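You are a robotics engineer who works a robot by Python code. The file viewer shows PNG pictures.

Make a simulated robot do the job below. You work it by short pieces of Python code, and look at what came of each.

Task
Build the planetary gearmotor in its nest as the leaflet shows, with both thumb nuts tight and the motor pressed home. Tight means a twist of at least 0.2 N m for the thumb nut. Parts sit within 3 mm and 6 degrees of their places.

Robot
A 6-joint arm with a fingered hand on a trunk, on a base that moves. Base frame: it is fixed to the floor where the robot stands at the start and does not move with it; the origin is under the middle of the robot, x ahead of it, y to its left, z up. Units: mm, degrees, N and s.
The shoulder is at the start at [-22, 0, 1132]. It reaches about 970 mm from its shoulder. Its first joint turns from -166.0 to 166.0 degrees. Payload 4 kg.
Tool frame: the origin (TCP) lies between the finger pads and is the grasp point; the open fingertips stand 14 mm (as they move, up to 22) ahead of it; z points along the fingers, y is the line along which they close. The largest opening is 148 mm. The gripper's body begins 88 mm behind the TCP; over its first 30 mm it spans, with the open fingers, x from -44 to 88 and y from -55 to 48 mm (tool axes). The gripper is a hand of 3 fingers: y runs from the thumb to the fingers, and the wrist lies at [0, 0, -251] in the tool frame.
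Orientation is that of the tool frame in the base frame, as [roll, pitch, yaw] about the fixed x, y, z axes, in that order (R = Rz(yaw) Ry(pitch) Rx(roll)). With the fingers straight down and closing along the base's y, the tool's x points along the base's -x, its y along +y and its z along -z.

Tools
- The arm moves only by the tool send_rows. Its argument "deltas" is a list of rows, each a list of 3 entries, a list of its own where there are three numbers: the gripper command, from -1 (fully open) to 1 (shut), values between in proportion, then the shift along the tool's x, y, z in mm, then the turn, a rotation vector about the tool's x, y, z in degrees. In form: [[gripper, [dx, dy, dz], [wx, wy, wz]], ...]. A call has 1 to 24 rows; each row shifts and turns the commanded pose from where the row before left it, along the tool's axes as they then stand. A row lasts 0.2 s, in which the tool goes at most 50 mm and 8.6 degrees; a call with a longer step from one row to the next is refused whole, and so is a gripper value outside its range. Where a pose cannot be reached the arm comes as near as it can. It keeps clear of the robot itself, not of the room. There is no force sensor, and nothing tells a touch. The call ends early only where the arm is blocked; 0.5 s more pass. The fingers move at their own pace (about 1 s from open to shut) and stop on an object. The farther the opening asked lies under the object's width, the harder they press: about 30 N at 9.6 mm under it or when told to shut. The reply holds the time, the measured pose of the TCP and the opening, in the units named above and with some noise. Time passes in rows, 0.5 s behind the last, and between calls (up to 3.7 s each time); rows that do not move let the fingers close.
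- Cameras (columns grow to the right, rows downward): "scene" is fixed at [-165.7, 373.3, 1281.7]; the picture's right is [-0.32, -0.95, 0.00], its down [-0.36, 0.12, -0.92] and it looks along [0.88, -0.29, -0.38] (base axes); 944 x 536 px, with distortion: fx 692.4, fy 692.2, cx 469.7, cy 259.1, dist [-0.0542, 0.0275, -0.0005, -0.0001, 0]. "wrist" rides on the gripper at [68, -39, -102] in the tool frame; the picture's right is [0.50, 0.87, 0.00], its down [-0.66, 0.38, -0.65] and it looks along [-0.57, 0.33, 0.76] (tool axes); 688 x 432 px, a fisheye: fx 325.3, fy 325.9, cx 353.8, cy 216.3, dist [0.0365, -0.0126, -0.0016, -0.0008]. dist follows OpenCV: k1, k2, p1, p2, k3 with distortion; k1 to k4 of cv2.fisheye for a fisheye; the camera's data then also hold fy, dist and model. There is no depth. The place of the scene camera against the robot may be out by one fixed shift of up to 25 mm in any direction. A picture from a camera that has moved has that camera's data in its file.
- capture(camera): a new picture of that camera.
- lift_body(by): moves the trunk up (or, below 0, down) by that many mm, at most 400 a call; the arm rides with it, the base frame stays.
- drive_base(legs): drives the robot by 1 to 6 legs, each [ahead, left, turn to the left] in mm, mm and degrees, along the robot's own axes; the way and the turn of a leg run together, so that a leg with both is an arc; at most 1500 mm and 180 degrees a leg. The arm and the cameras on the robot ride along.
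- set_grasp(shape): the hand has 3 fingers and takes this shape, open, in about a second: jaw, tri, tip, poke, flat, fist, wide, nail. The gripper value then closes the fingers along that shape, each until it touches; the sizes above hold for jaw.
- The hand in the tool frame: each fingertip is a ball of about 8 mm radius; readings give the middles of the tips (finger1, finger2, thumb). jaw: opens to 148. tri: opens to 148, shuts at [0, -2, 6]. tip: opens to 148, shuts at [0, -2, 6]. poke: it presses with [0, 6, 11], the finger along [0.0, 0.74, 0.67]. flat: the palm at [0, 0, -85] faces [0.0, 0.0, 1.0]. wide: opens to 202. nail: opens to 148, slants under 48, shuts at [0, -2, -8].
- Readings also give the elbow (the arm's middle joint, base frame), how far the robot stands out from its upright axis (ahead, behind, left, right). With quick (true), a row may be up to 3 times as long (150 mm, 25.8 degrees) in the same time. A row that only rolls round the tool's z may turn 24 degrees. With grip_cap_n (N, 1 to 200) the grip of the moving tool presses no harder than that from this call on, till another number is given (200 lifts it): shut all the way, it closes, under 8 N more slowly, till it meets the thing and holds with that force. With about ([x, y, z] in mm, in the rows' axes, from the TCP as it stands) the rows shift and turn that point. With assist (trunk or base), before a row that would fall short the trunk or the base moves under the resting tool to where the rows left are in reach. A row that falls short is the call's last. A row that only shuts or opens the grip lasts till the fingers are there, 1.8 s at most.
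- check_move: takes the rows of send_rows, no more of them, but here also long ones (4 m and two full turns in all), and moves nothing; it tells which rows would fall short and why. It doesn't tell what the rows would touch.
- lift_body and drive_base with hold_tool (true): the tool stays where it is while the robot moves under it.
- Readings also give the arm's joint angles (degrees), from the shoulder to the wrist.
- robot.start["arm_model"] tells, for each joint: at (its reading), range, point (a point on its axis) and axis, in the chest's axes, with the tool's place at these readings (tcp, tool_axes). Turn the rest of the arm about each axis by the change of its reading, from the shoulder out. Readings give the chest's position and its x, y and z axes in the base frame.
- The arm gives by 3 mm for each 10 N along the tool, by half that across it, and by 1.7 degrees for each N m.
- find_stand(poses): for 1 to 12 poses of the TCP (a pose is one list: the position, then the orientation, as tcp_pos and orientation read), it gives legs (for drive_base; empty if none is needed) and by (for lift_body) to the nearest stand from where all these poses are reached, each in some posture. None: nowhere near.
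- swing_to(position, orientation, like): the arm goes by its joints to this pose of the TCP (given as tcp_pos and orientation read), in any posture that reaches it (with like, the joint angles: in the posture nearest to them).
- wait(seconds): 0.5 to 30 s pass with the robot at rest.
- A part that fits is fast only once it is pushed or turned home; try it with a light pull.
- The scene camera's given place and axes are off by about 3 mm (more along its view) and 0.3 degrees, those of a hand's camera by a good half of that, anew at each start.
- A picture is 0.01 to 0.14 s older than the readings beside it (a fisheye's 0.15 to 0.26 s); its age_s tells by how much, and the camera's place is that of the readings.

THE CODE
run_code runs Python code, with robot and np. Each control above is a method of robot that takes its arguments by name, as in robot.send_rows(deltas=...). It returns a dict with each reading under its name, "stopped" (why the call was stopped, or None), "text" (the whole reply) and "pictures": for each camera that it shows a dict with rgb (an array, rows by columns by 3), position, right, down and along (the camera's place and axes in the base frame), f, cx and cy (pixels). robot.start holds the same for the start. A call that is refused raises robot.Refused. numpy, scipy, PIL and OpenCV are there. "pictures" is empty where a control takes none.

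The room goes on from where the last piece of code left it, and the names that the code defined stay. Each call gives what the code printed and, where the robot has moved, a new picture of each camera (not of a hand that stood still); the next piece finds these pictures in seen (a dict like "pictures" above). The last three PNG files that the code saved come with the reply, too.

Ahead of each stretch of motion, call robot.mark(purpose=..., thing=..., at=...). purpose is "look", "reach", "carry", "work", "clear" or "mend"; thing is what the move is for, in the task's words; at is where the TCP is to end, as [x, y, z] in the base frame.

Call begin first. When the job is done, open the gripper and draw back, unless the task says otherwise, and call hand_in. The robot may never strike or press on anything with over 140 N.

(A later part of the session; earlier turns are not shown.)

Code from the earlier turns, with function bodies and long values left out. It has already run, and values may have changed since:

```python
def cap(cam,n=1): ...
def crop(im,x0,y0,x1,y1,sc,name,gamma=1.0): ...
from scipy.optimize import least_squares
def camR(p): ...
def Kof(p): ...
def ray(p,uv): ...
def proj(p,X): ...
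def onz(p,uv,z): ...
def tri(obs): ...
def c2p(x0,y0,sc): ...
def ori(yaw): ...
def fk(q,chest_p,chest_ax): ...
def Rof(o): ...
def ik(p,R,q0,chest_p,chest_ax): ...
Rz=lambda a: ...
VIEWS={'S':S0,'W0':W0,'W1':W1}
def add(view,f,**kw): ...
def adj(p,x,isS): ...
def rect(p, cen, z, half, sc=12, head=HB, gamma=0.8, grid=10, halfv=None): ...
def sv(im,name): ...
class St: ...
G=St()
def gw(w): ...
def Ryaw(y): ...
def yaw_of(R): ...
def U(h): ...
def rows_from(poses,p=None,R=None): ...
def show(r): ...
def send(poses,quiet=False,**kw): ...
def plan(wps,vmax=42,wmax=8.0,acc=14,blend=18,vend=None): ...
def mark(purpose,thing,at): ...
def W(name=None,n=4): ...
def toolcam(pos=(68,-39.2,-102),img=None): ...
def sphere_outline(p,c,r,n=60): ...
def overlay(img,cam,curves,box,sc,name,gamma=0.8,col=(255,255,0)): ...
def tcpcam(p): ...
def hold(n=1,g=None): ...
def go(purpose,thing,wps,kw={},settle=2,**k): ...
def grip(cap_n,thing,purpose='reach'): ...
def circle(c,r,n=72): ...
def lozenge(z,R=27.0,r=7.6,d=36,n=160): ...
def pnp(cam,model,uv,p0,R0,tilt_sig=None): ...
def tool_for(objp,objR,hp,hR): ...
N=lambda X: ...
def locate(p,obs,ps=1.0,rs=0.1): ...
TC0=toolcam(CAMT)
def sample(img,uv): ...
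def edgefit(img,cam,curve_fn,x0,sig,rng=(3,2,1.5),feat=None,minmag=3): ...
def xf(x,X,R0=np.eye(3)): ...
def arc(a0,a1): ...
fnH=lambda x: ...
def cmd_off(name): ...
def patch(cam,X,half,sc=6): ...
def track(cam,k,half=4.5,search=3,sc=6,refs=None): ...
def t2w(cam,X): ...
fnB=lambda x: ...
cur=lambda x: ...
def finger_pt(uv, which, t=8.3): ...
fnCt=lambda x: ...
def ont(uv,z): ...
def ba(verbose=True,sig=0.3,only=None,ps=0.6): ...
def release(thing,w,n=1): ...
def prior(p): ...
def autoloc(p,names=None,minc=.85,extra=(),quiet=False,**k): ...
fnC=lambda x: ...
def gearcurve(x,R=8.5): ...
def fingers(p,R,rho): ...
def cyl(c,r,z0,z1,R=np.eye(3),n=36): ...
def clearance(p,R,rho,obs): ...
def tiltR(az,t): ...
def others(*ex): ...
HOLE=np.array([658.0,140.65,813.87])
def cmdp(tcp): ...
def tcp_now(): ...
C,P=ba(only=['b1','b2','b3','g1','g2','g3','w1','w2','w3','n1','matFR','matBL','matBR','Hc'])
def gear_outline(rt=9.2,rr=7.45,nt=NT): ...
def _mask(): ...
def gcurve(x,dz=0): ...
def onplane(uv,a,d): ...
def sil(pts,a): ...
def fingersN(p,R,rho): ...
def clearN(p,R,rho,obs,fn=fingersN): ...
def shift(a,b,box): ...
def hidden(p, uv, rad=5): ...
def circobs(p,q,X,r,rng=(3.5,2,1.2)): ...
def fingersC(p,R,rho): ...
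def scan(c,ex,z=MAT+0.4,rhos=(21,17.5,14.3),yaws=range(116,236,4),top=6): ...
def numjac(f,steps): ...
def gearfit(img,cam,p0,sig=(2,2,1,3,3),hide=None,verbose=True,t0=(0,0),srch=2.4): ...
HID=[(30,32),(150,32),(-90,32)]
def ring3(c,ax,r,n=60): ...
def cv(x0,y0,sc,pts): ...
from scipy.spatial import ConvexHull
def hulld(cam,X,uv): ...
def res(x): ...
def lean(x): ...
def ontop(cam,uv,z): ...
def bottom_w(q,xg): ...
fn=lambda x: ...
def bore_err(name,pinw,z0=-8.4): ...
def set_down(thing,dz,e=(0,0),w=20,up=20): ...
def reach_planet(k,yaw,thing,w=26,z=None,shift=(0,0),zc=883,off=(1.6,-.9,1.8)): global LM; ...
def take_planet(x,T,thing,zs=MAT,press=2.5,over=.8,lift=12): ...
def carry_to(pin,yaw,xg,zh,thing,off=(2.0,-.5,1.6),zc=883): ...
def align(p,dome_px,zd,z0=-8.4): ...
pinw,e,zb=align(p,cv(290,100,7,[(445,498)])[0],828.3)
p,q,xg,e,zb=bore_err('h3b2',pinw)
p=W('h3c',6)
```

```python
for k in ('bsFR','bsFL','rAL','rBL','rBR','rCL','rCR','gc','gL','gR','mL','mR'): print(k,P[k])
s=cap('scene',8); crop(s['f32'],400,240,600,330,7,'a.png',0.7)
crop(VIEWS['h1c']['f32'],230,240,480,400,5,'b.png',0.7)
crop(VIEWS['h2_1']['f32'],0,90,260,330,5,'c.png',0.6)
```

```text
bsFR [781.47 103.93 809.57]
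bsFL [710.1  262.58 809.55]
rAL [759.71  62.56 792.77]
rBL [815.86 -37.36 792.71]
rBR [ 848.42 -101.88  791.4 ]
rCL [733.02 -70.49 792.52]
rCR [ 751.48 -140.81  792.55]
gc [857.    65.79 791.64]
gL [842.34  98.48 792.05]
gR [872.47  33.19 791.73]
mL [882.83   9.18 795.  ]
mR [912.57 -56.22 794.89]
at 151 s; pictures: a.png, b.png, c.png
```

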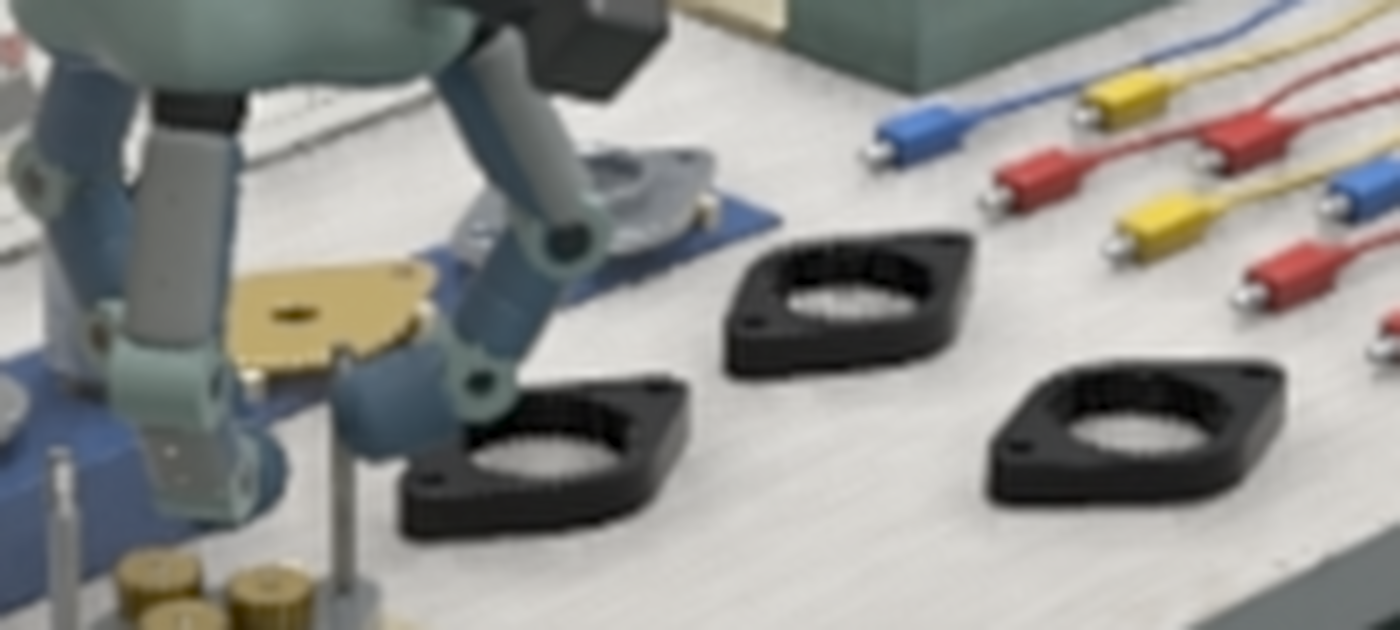

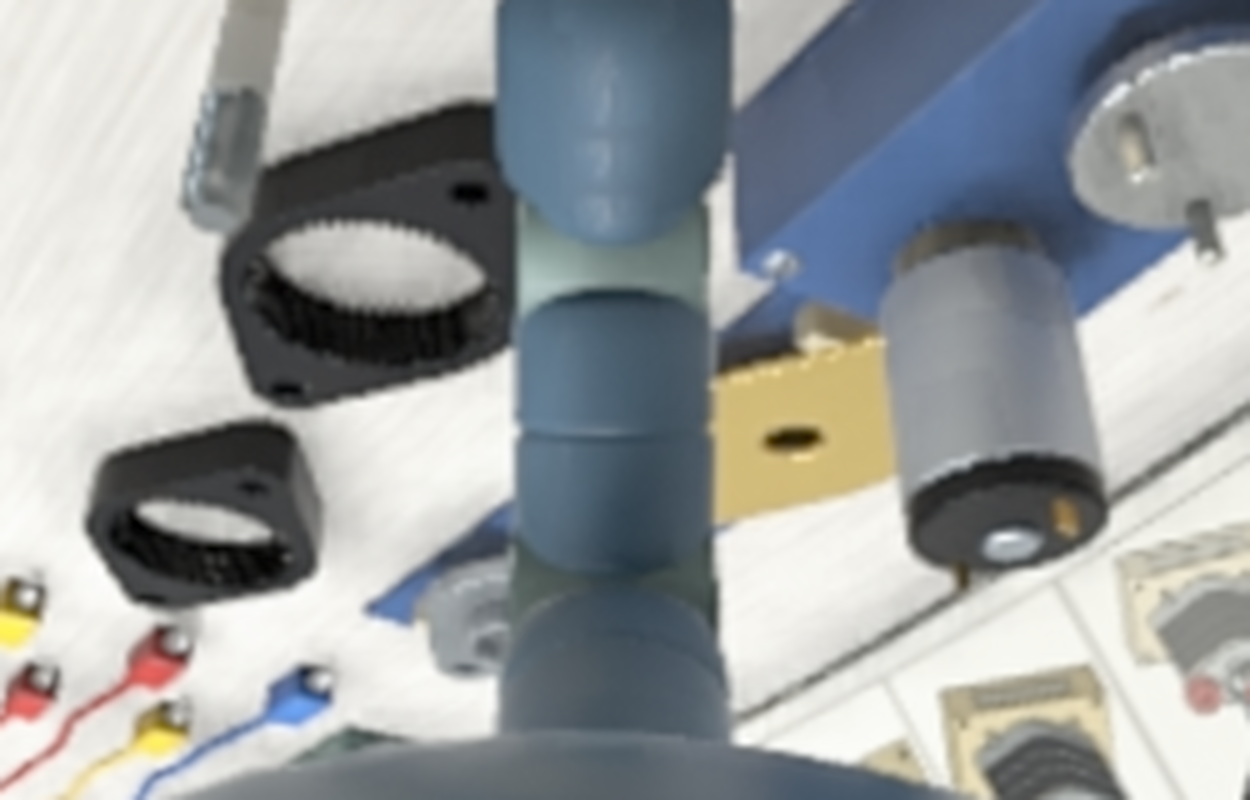

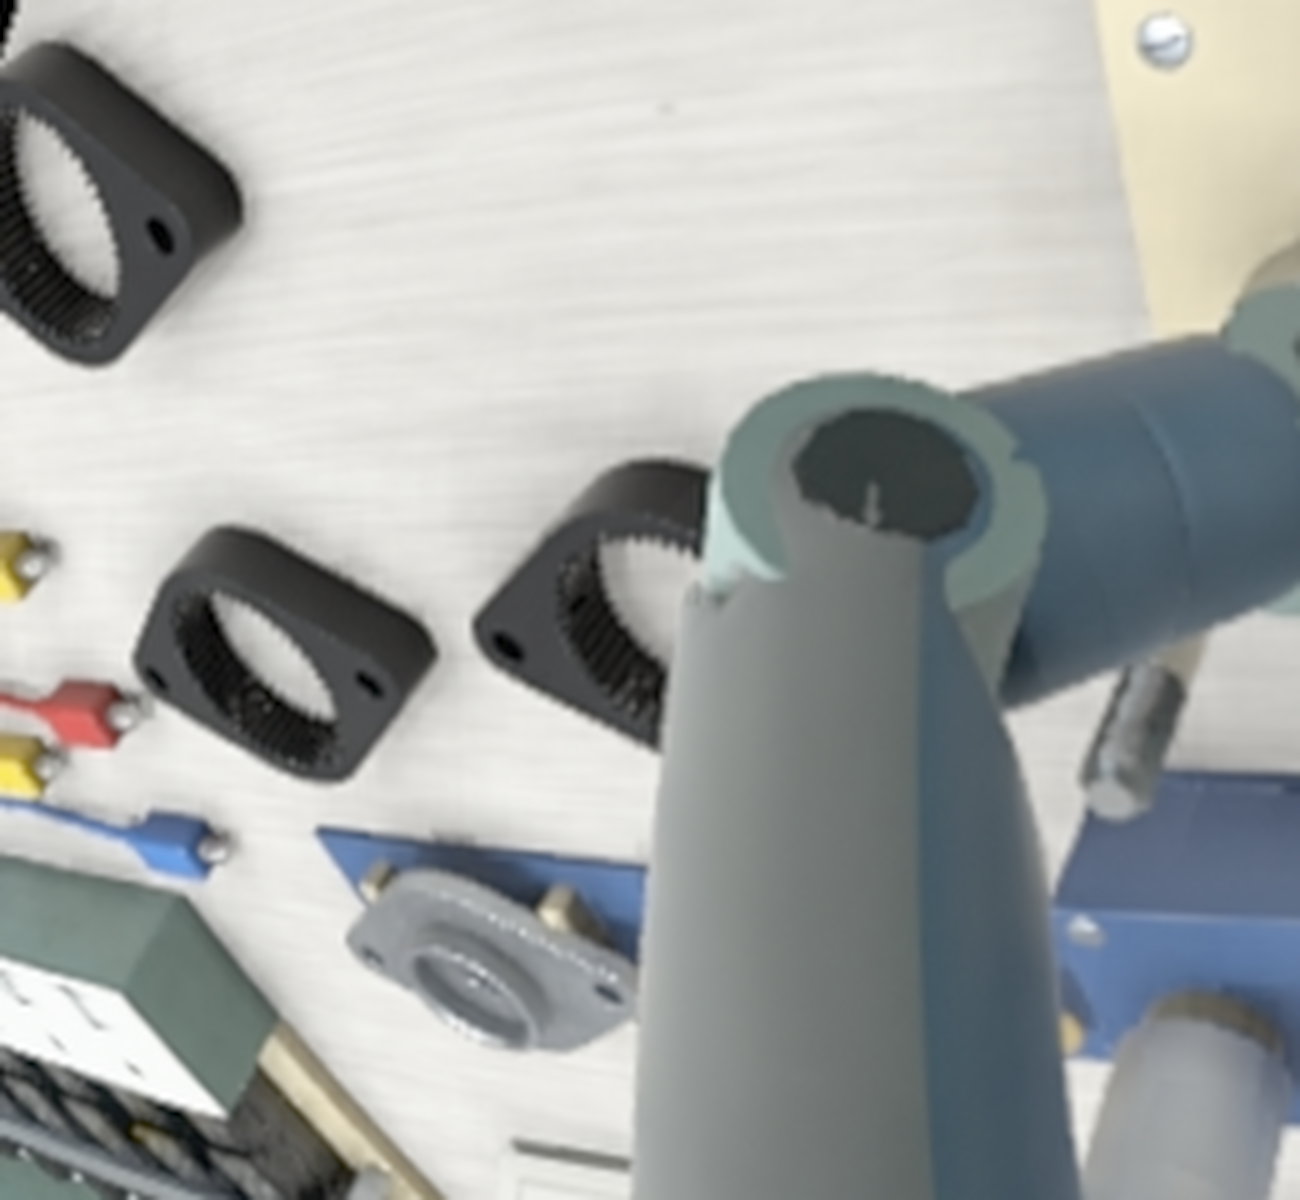

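```python
TABLE=780.7
LZ=lozenge(0,n=120)
def lzw(x,z): return LZ@Rz(x[2]).T+[x[0],x[1],z]
def hullpts(cam,x):
    X=np.vstack([lzw(x,x[4]),lzw(x,x[4]+x[3])]); uv=proj(cam,X); h=ConvexHull(uv); return uv[h.vertices],h
def silpts(img,cam,x,rng=4):
    g=img.mean(2)[...,None].astype(np.float32); v,_=hullpts(cam,x); v=np.vstack([v,v[:1]])
    s=np.r_[0,np.cumsum(np.linalg.norm(np.diff(v,axis=0),axis=1))]; ss=np.arange(0,s[-1],2.)
    c=np.stack([np.interp(ss,s,v[:,j]) for j in (0,1)],1); t=np.gradient(c,axis=0); t/=np.linalg.norm(t,axis=1)[:,None]; n=np.stack([t[:,1],-t[:,0]],1)
    n*=np.sign(((c-c.mean(0))*n).sum(1))[:,None]; o=np.arange(-rng,rng+.01,.1); out=[]
    for ci,ni in zip(c,n):
        pts=ci+o[:,None]*ni
        if pts.min()<2 or pts[:,0].max()>img.shape[1]-3 or pts[:,1].max()>img.shape[0]-3: continue
        d=(sample(g,pts+ni*.8)-sample(g,pts-ni*.8))[:,0]; j=d.argmax()
        a=sample(img,(pts[j]-ni*2)[None])[0]; b=sample(img,(pts[j]+ni*2)[None])[0]
        if 0<j<len(o)-1 and a.max()<75 and b.min()>110 and np.ptp(a)<14: out.append(pts[j])
    return np.array(out).reshape(-1,2)
def ringfit(x0,views,sig=(5,5,10,2,.3)):
    x=np.array(x0,float)
    for rng in (5,3,2):
        pts=[silpts(im,cam,x,rng) for im,cam in views]
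        def f(y):
            r_=[]
            for (im,cam),uv in zip(views,pts):
                if len(uv): h=hullpts(cam,y)[1]; r_.append((uv@h.equations[:,:2].T+h.equations[:,2]).max(1)/.4)
            return np.r_[np.concatenate(r_),(y-x0)/np.array(sig)]
        s_=least_squares(f,x,loss='soft_l1',jac=numjac(f,[.1]*5)); x=s_.x
    print(x.round(2),[len(u) for u in pts],round(float(np.sqrt(np.mean(s_.fun[:-5]**2)))*.4,2)); return x
QV={v:autoloc(VIEWS[v],quiet=True) for v in ('h2_1','h3','h3c','h3b2')}
QV['h1c']=autoloc(VIEWS['h1c'],['bsFL','bsFR','w3','nsFL','nsBL','nsBR','gc'],quiet=True)
vs=[(s['f32'],C['S'])]+[(VIEWS[v]['f32'],QV[v]) for v in QV]
RA=ringfit([775,30,25,13,TABLE],vs); RB=ringfit([832,-69.6,26.5,13,TABLE],vs); RC=ringfit([742,-105.6,14.7,13,TABLE],vs)
```

```text
[774.31  29.85  24.47  12.2  780.58] [46, 55, 31, 22, 41, 68] 0.41
[831.46 -69.28  26.64  12.04 780.46] [51, 84, 91, 91, 91, 66] 0.27
[ 743.39 -105.84   15.81   12.14  779.61] [56, 60, 85, 97, 67, 15] 0.48
at 151 s; pictures: none, as the robot has not moved
```

```python
crop(s['f32'],380,300,480,380,12,'a.png',0.8)
print([ (k,VIEWS[k].get('cmd',[0])[0]) for k in VIEWS if k.startswith('W')])
crop(VIEWS['S']['f32'] if 'f32' in VIEWS['S'] else VIEWS['S']['rgb'],215,100,485,325,6,'b.png',1.0)
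```

```text
[('W0', 0), ('W1', 0), ('W2', array([704.55,   1.75, 872.  ])), ('W3', array([701.28,   1.73, 801.  ])), ('W5', array([658.98, 142.36, 827.98])), ('W6', array([660.49, 143.49, 820.38])), ('W7', array([702.53, 315.99, 850.  ])), ('W8', array([702.73, 316.31, 805.55])), ('W10', array([657.87, 141.02, 832.97])), ('W11', array([737.45, 257.5 , 858.3 ])), ('W12', array([655.81, 140.33, 853.73])), ('W13', array([655.41, 139.93, 830.73])), ('W14', array([585.82, 260.22, 824.55]))]
at 151 s; pictures: a.png, b.png
```

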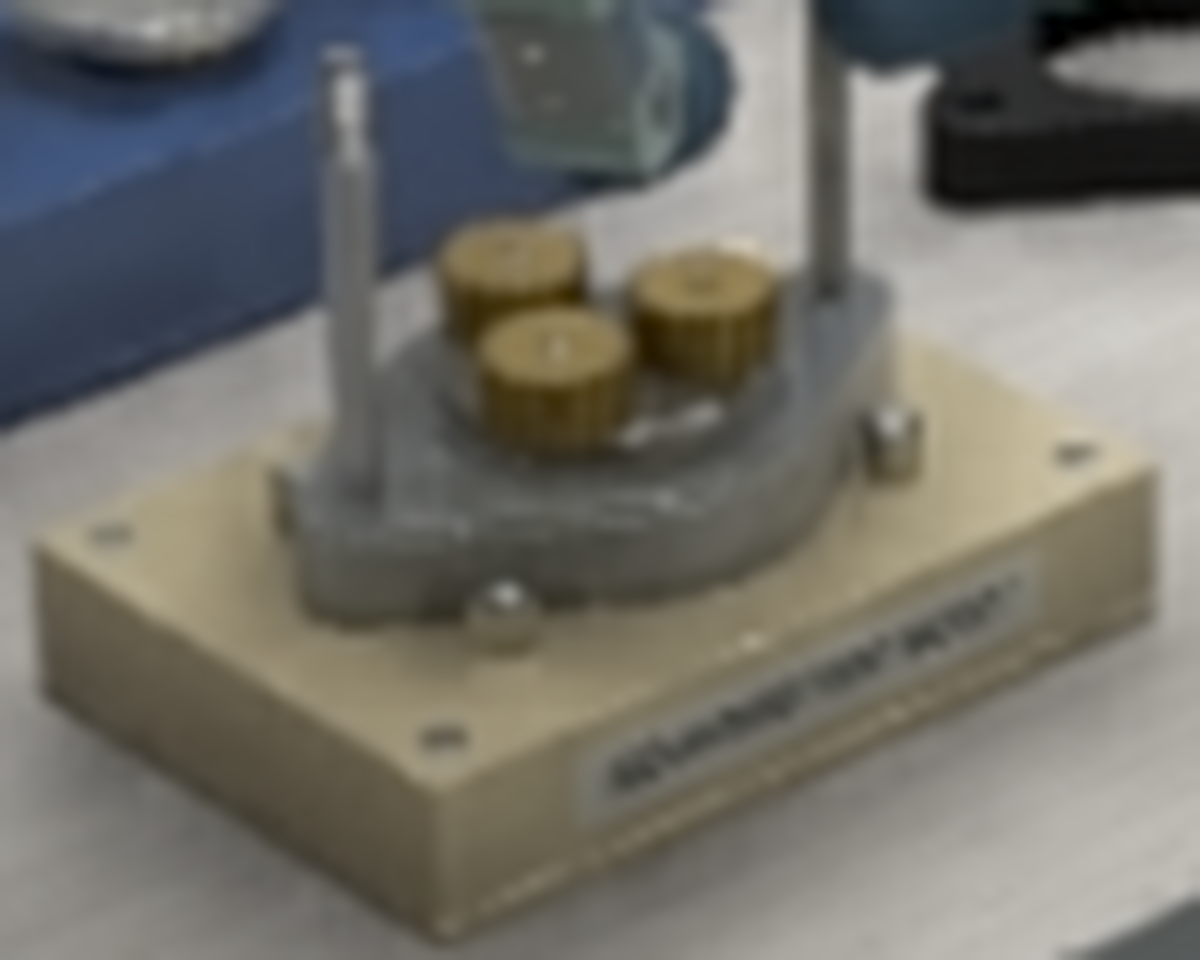

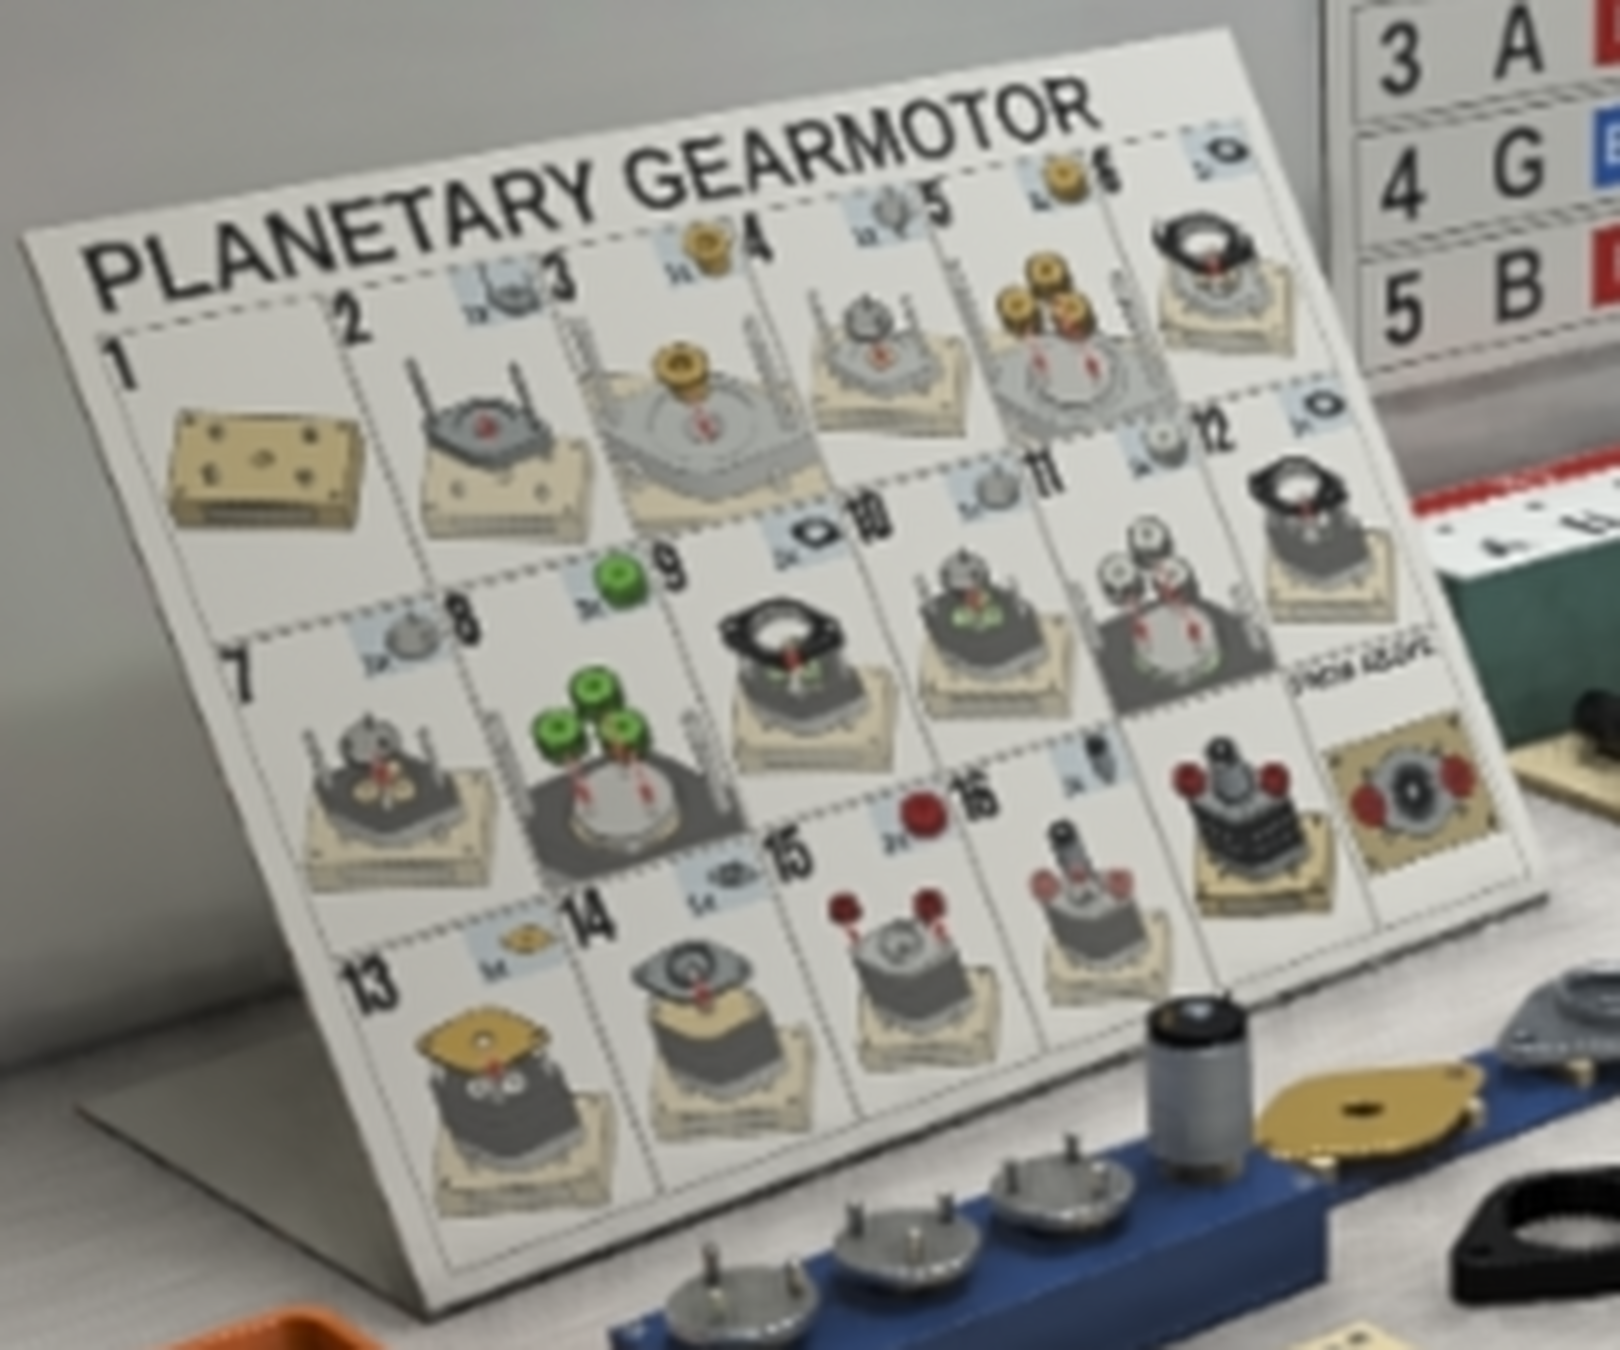

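```python
QV['h2c']=autoloc(VIEWS['h2c'],quiet=True)
o1=[(QV['h1c'],cv(270,90,6,[(484,490)])[0]),(QV['h2c'],cv(270,100,6,[(349,648)])[0]),(QV['h3c'],cv(290,90,6,[(517,622)])[0]),(C['S'],cv(380,300,12,[(512,255)])[0])]
def tri2(obs,x0):
    s_=least_squares(lambda X:np.concatenate([proj(c,X)[0]-u for c,u in obs]),x0); return s_.x.round(2),s_.fun.round(2)
print('planet1 top',tri2(o1,[670,147,830]))
o2=[(QV['h2c'],cv(270,100,6,[(485,437)])[0]),(C['S'],cv(380,300,12,[(557,350)])[0])]; print('planet2',tri2(o2,[647,148,830]))
o3=[(QV['h3c'],cv(290,90,6,[(381,418)])[0]),(C['S'],cv(380,300,12,[(705,285)])[0])]; print('planet3',tri2(o3,[657,128,830]))
ims=[overlay(VIEWS['h3b2']['f32'],TC0,[],(360,300,430,360),10,None),overlay(VIEWS['h2_1']['f32'],TC0,[],(265,280,335,340),10,None)]
ims2=[overlay(VIEWS['h1c']['f32'],TC0,[],(436,238,506,298),10,None),overlay(VIEWS['h3c']['f32'],TC0,[],(360,272,430,332),10,None)]
sv(np.vstack([np.hstack(ims),np.hstack(ims2)]),'cmp.png')
crop(VIEWS['S']['f32'] if 'f32' in VIEWS['S'] else VIEWS['S']['rgb'],315,280,425,335,12,'b.png',1.0)
```

```text
planet1 top (array([670.05, 147.53, 828.91]), array([-0.05, -0.43, -0.08, -0.04, -0.14,  0.44,  0.36, -0.12]))
planet2 (array([647.73, 148.88, 827.91]), array([-0.03, -0.06, -0.19, -0.11]))
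planet3 (array([657.5 , 128.56, 828.15]), array([-0.06, -0.1 , -0.3 , -0.17]))
at 151 s; pictures: cmp.png, b.png
```

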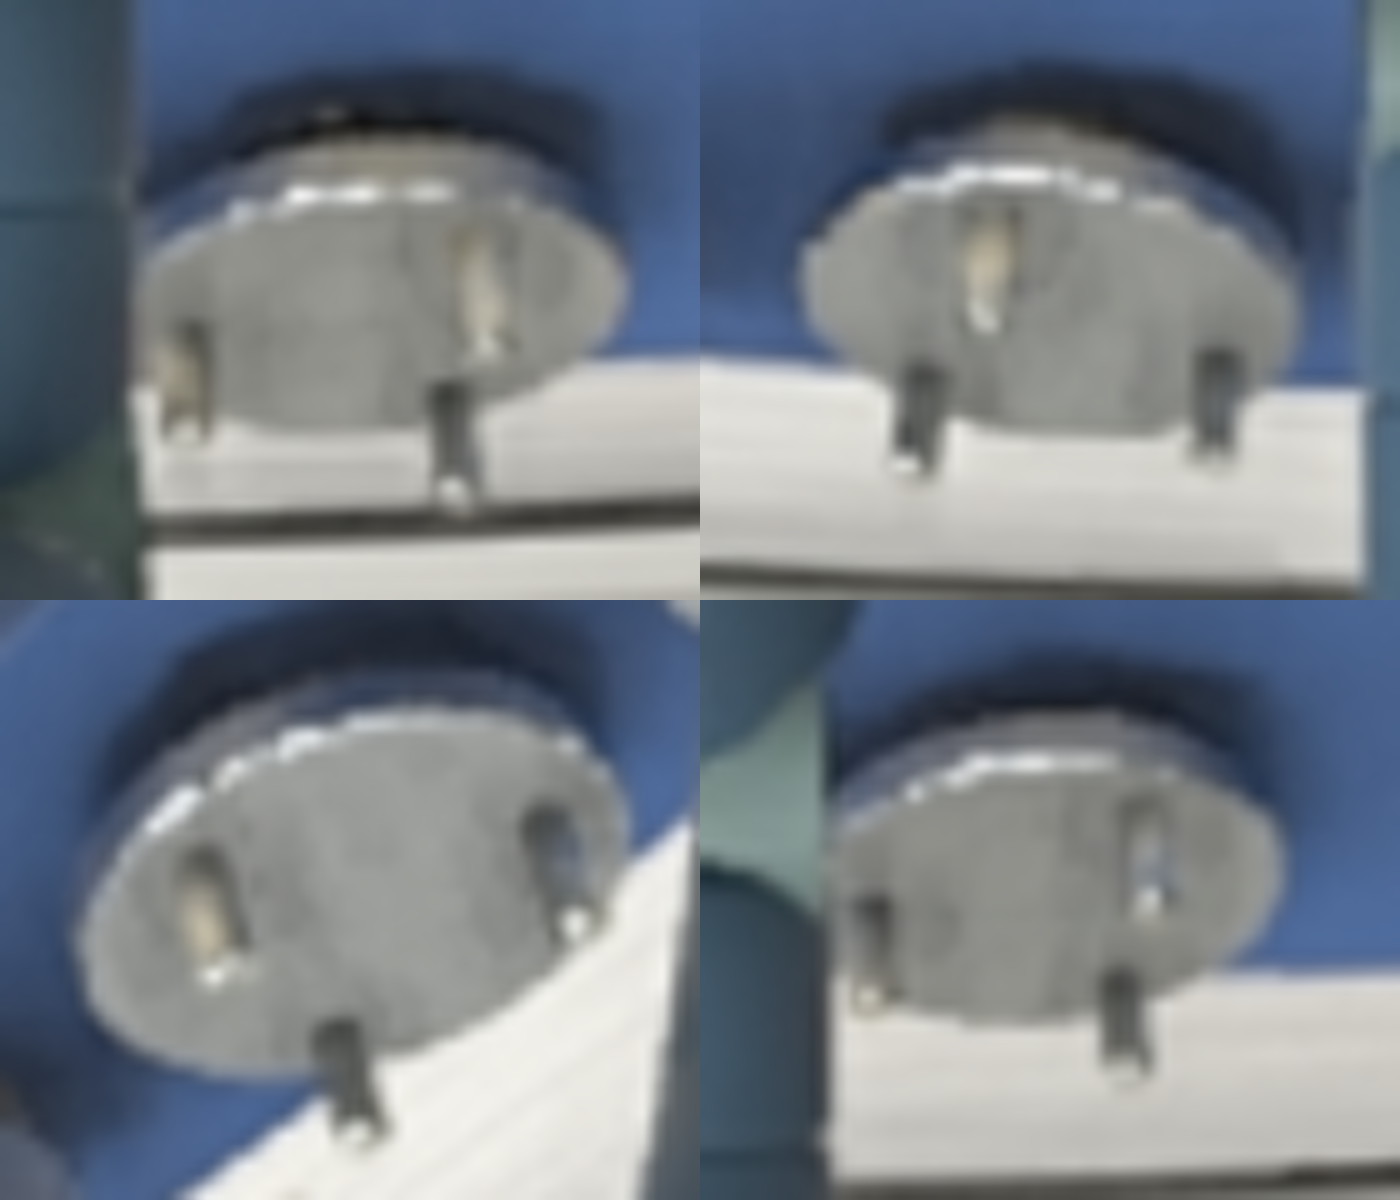

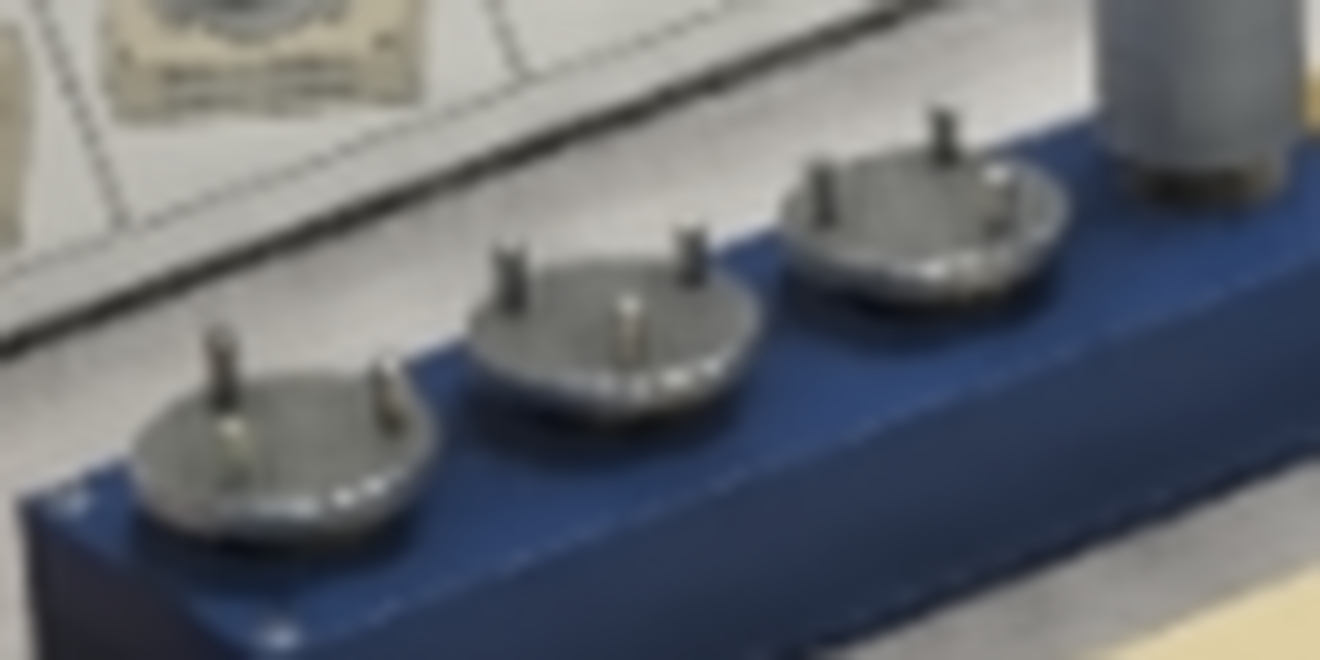

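```python
p=VIEWS['W12']; q=autoloc(p,['nsFR','nsBR','nsFL','nsBL','bsFL','bsFR','gc','gL','matFR','g3','g2','w2','w3','g1','w1'])
crop(p['f32'],295,92,420,175,11,'a.png',0.9)
A=np.arange(90)*4
def arcm(c,hw): return (np.abs((A-c+180)%360-180)<hw)*1.
camaz=198.5
f1=lambda x:[(circle((x[0],x[1],x[2]),x[3],90),arcm(camaz,50))]
print('line',edgefit(p['f32'],q,f1,[*HOLE[:2],815.2,21.5],np.array([.05,.05,2,.5]),rng=(2,1.5,1.2)))
print('flange',edgefit(p['f32'],q,lambda x:[(circle((x[0],x[1],x[2]),x[3],90),arcm(camaz,85))],[*HOLE[:2],815.5,10],np.array([.05,.05,2,.5]),rng=(2,1.5,1.2)))
overlay(p['f32'],q,[circle((*HOLE[:2],815.2),21.5,90),circle((*HOLE[:2],815.2),10,60),circle((*HOLE[:2],817),10,60),LZ@Rz(24.7).T+[*HOLE[:2],815.2],LZ@Rz(24.7).T+[*HOLE[:2],801.8]],(295,82,420,175),11,'b.png')
crop(VIEWS['W8']['f32'],320,150,385,220,12,'c.png',0.9)
```

```text
loc shift [ 0.33 -0.13 -0.29] [ 0.1   0.04 -0.08] {'nsFR': 0.15, 'nsFL': 0.1, 'bsFR': 0.17, 'gL': 0.1, 'matFR': 0.14, 'g3': 0.36, 'g2': 0.22, 'w2': 0.07, 'g1': 0.21, 'w1': 0.36}
line (array([658.  , 140.64, 815.07,  21.91]), 0.3, 24)
flange (array([657.98, 140.86, 814.41,  10.29]), 0.42, 27)
at 151 s; pictures: a.png, b.png, c.png
```

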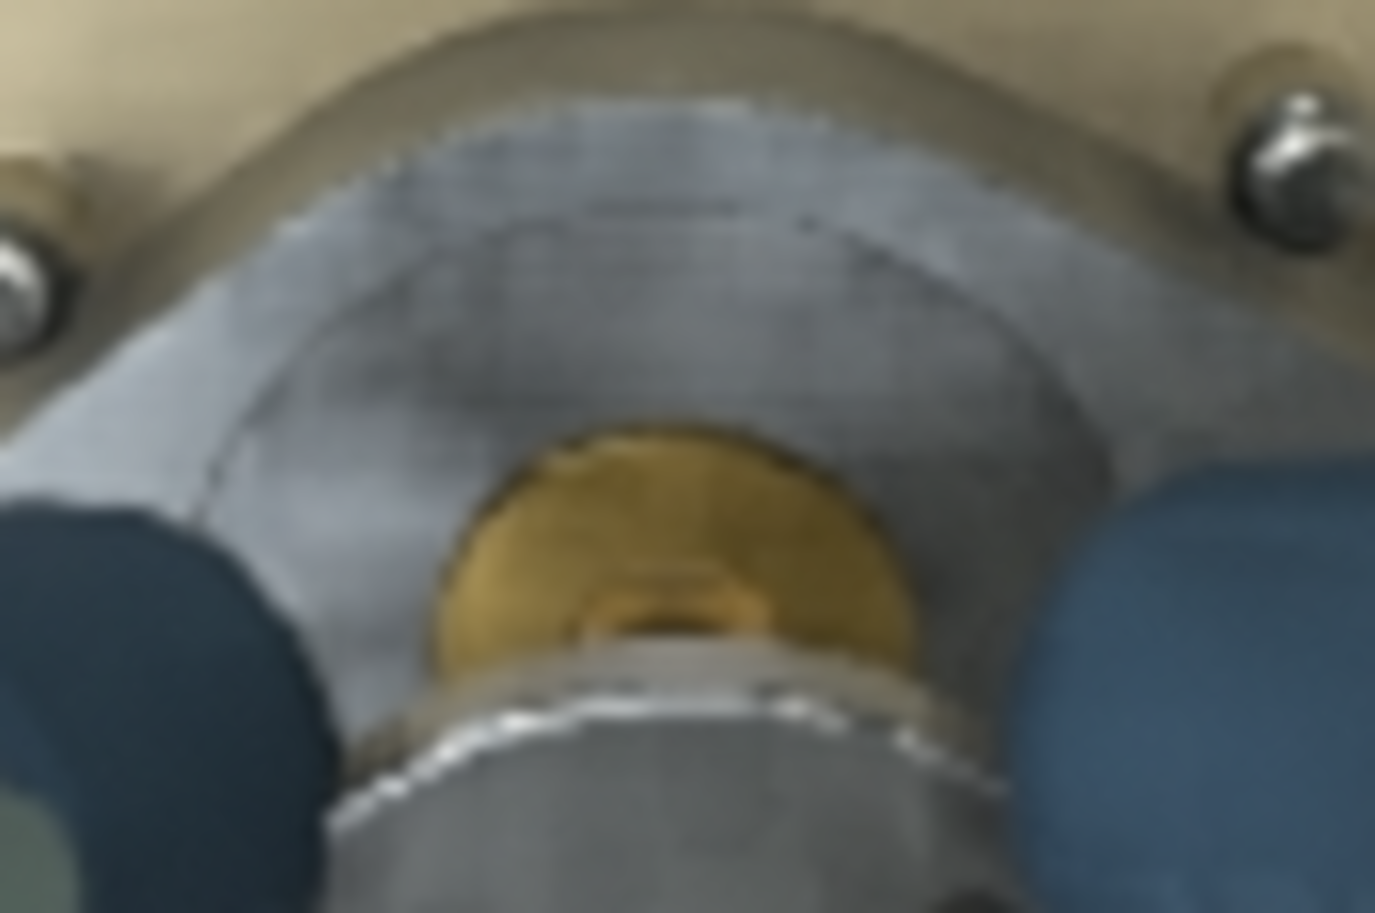

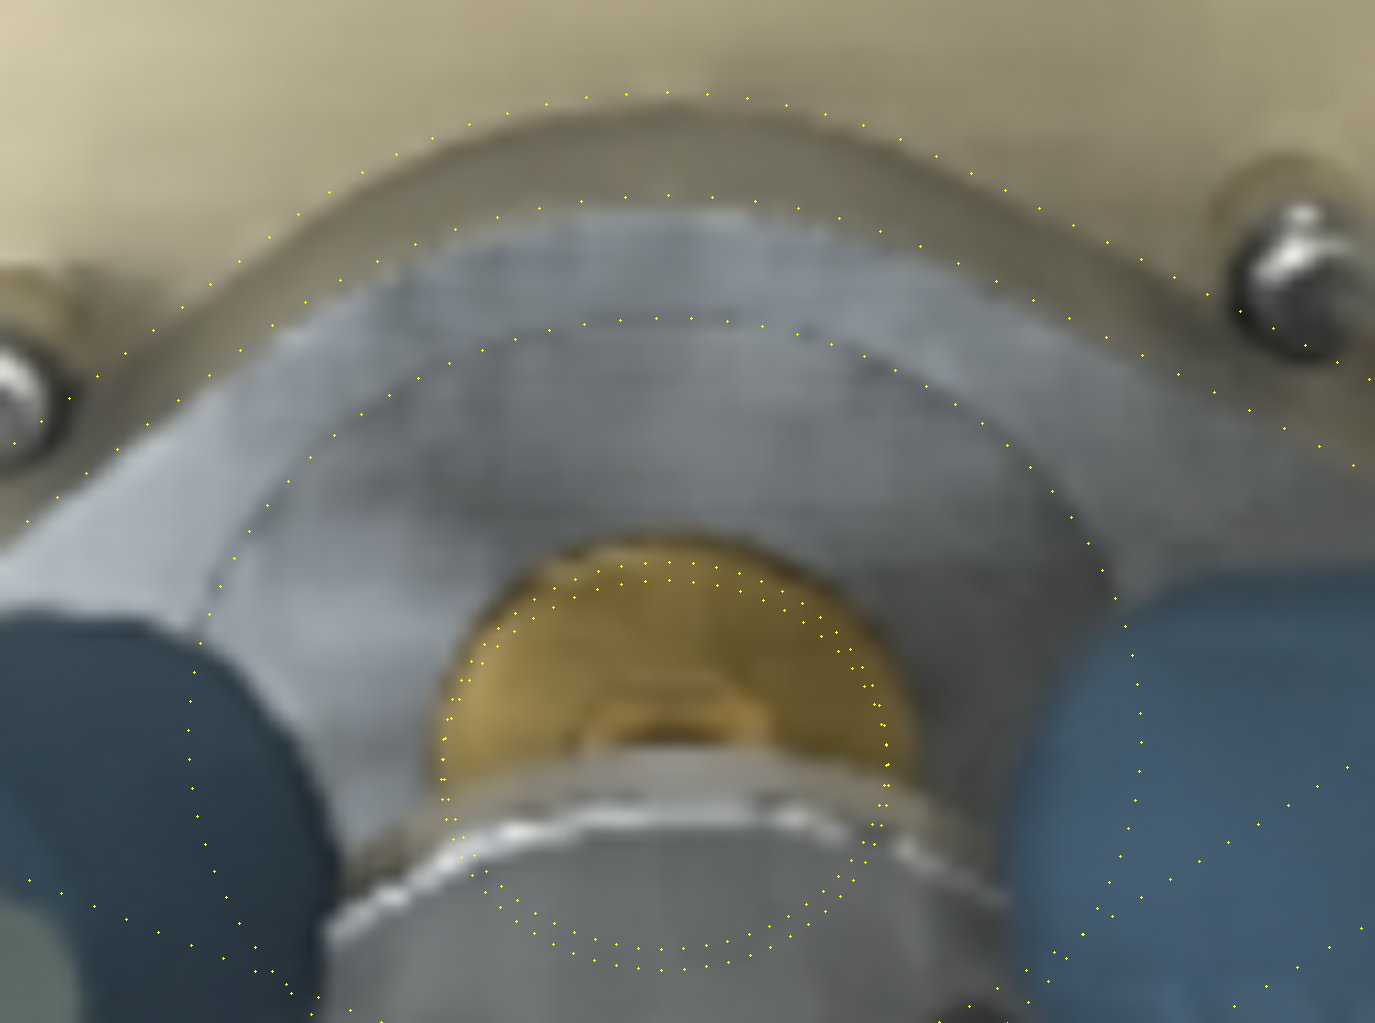

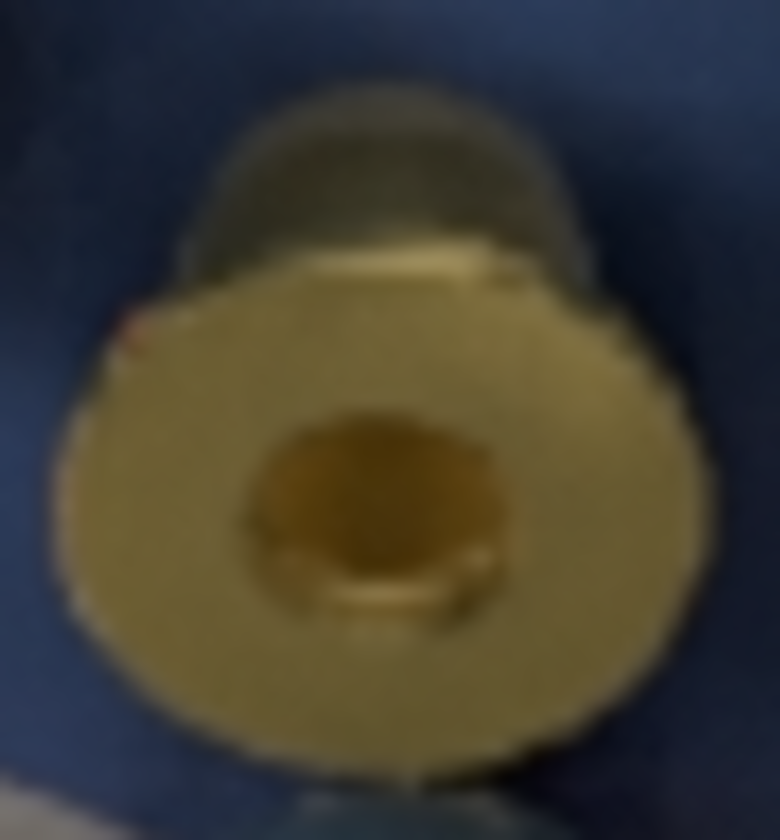

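```python
OFFM=np.array([1.9,-.6,1.7])
T=np.r_[RA[:2]-2.3*U(RA[2])[:2],838]; c=cmdp(T)
go('reach','ring gear',[dict(p=np.r_[G.p[:2],884],v=26,b=9),dict(p=np.r_[G.p[:2]+[62,-58],886],yaw=175,w=36,v=34,b=25),dict(p=c,yaw=174.5,w=63,v=28)],settle=3)
p=W('rA',6); q=autoloc(p); print('off',t2w(q,[0,0,0])-G.p)
crop(p['f32'],200,50,520,330,4,'wz.png',0.6)
```

```text
t 153.6 tcp [772.3  28.7 836.9] cmd [770.32  29.5  836.3 ] err [ 1.98 -0.8   0.6 ] rot err [ 0.09 -0.11  0.3 ] yaw 174.5 w 62.3 stopped None
   tips [[34.4, 20.8, 0.5], [-34.2, 20.2, 1.1], [0.7, -39.2, 1.4]] q [11.2, 40.8, 0.0, 98.7, 2.4, 33.4, -73.3]
  loc shift [ 1.24  0.02 -0.97] [-0.07  0.01 -0.11] {'nsBR': 0.08, 'bsFR': 0.33, 'gL': 0.58}
off [3.47 0.14 1.2 ]
at 154 s; pictures: scene, wrist, wz.png
```

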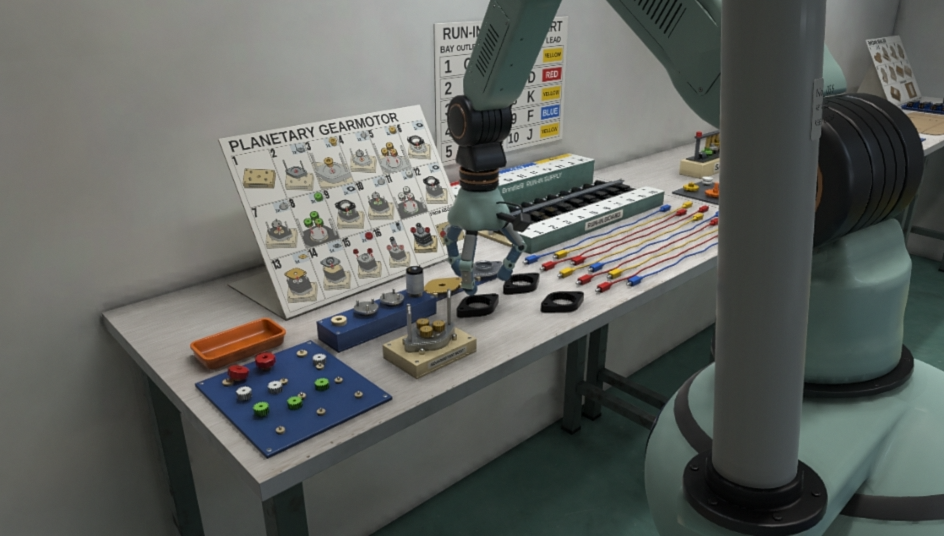

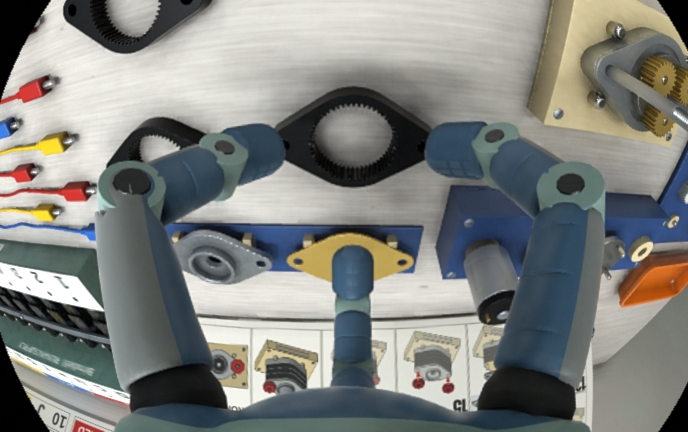

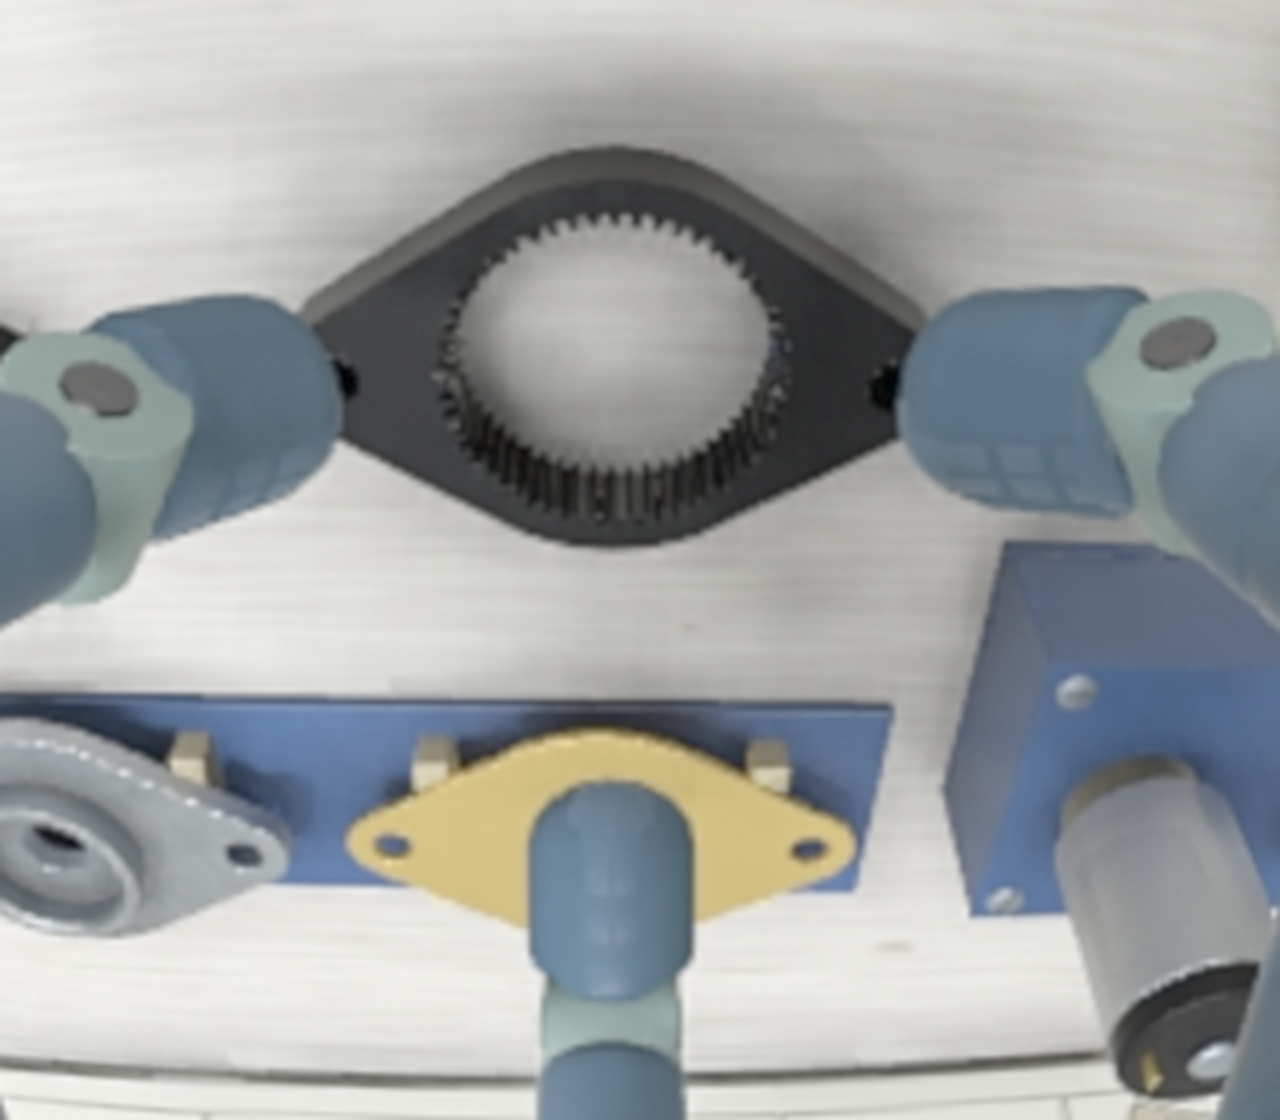

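```python
RA2=ringfit(RA,[(p['f32'],q)]+vs)
f=lambda pts:cv(200,50,4,pts)
nb,nt,fo,bb=f([(617,147),(617,178),(610,548),(612,467)])
Xb=ontop(q,nb,TABLE); print('near bottom',Xb)
for h in (11,12,13,14):
    a=ontop(q,nt,TABLE+h); b=ontop(q,fo,TABLE+h); print(h,a,'du',(a-Xb)@U(24.5),'width',np.linalg.norm(b-a))
print('tray edge u',(ontop(q,f([(612,699)])[0],TABLE)-np.r_[RA2[:2],0])@U(24.5),'gold front',(ontop(q,f([(605,730)])[0],791)-np.r_[RA2[:2],0])@U(24.5))
print('block corner',ontop(q,f([(1004,542)])[0],TABLE),ontop(q,f([(1048,664)])[0],809.4),'tray corner',ontop(q,f([(892,705)])[0],TABLE+2))
print('F',onplane((494.5,135.5),30,8),'T',onplane((224.5,147),-90,8))
overlay(p['f32'],q,[lzw(RA2,RA2[4]),lzw(RA2,RA2[4]+RA2[3]),circle((*RA2[:2],RA2[4]),20.8,60),circle((*RA2[:2],RA2[4]+RA2[3]),20.8,60)],(270,80,440,195),8,'wz.png',gamma=.5)
```

```text
[774.77  29.34  24.25  12.34 779.96] [114, 46, 56, 24, 21, 40, 68] 0.4
near bottom [749.98  18.32 780.7 ]
11 [750.15  18.44 791.7 ] du 0.20239443703546167 width 53.81976948127098
12 [749.82  18.29 792.7 ] du -0.1569186279434144 width 53.454478426394566
13 [749.5   18.15 793.7 ] du -0.516231692922394 width 53.08918737151836
14 [749.17  18.   794.7 ] du -0.8755447579012686 width 52.723896316642055
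tray edge u 65.53230781959083 gold front 62.72430256470662
block corner [779.2   97.48 780.7 ] [779.12  97.03 809.4 ] tray corner [813.96  98.77 782.7 ]
F [ 56.57 -12.44] T [ 51.2  -15.68]
at 154 s; pictures: wz.png
```

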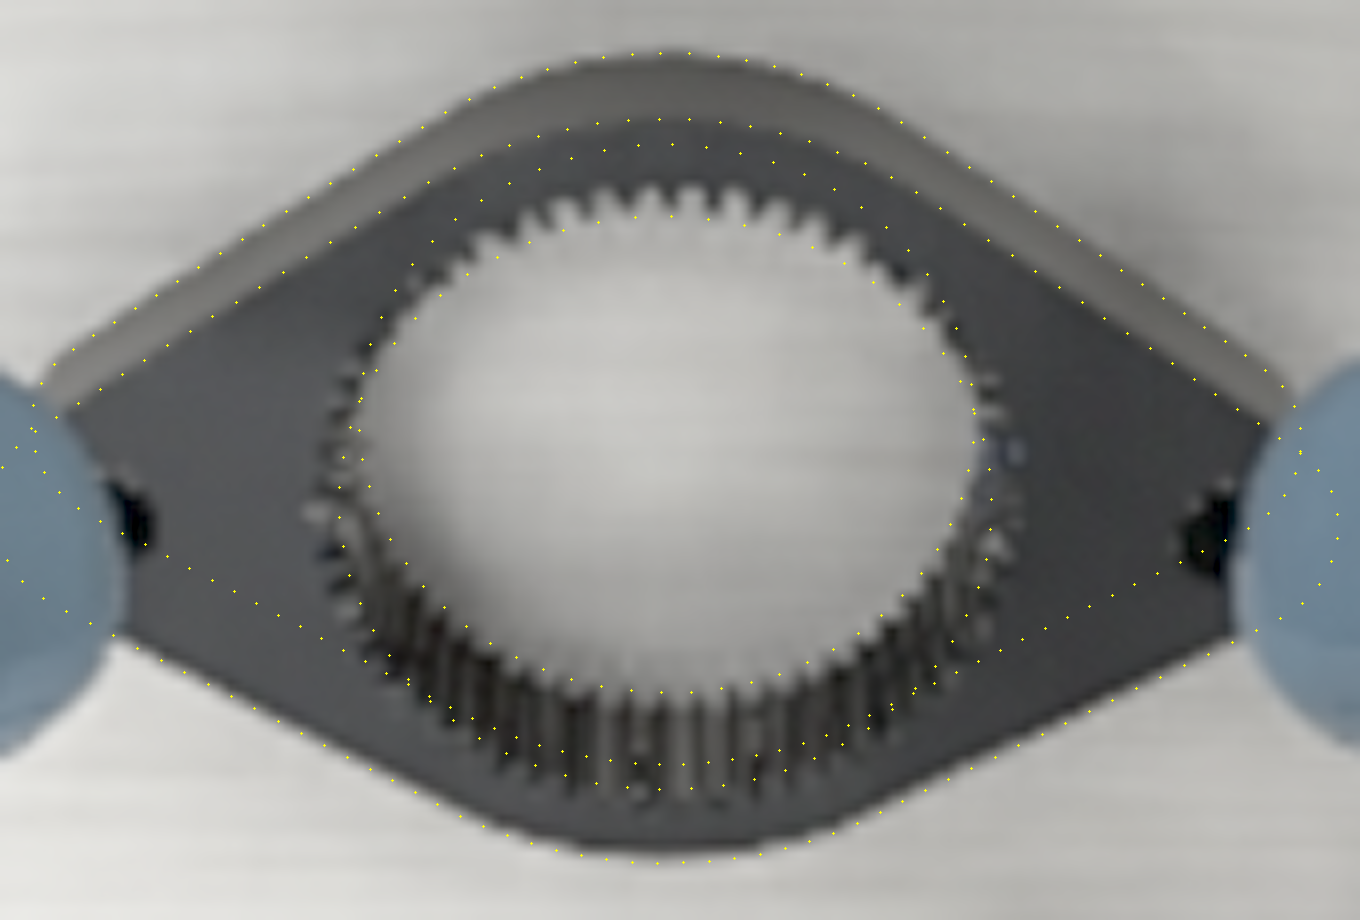

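```python
crop(p['f32'],568,10,688,150,9,'a.png',0.8)
print(q['obs'])
```

```text
{'nsBR': array([558.73, 114.31]), 'bsFR': array([468.89, 222.65]), 'gL': array([401.26, 262.11])}
at 154 s; pictures: a.png
```

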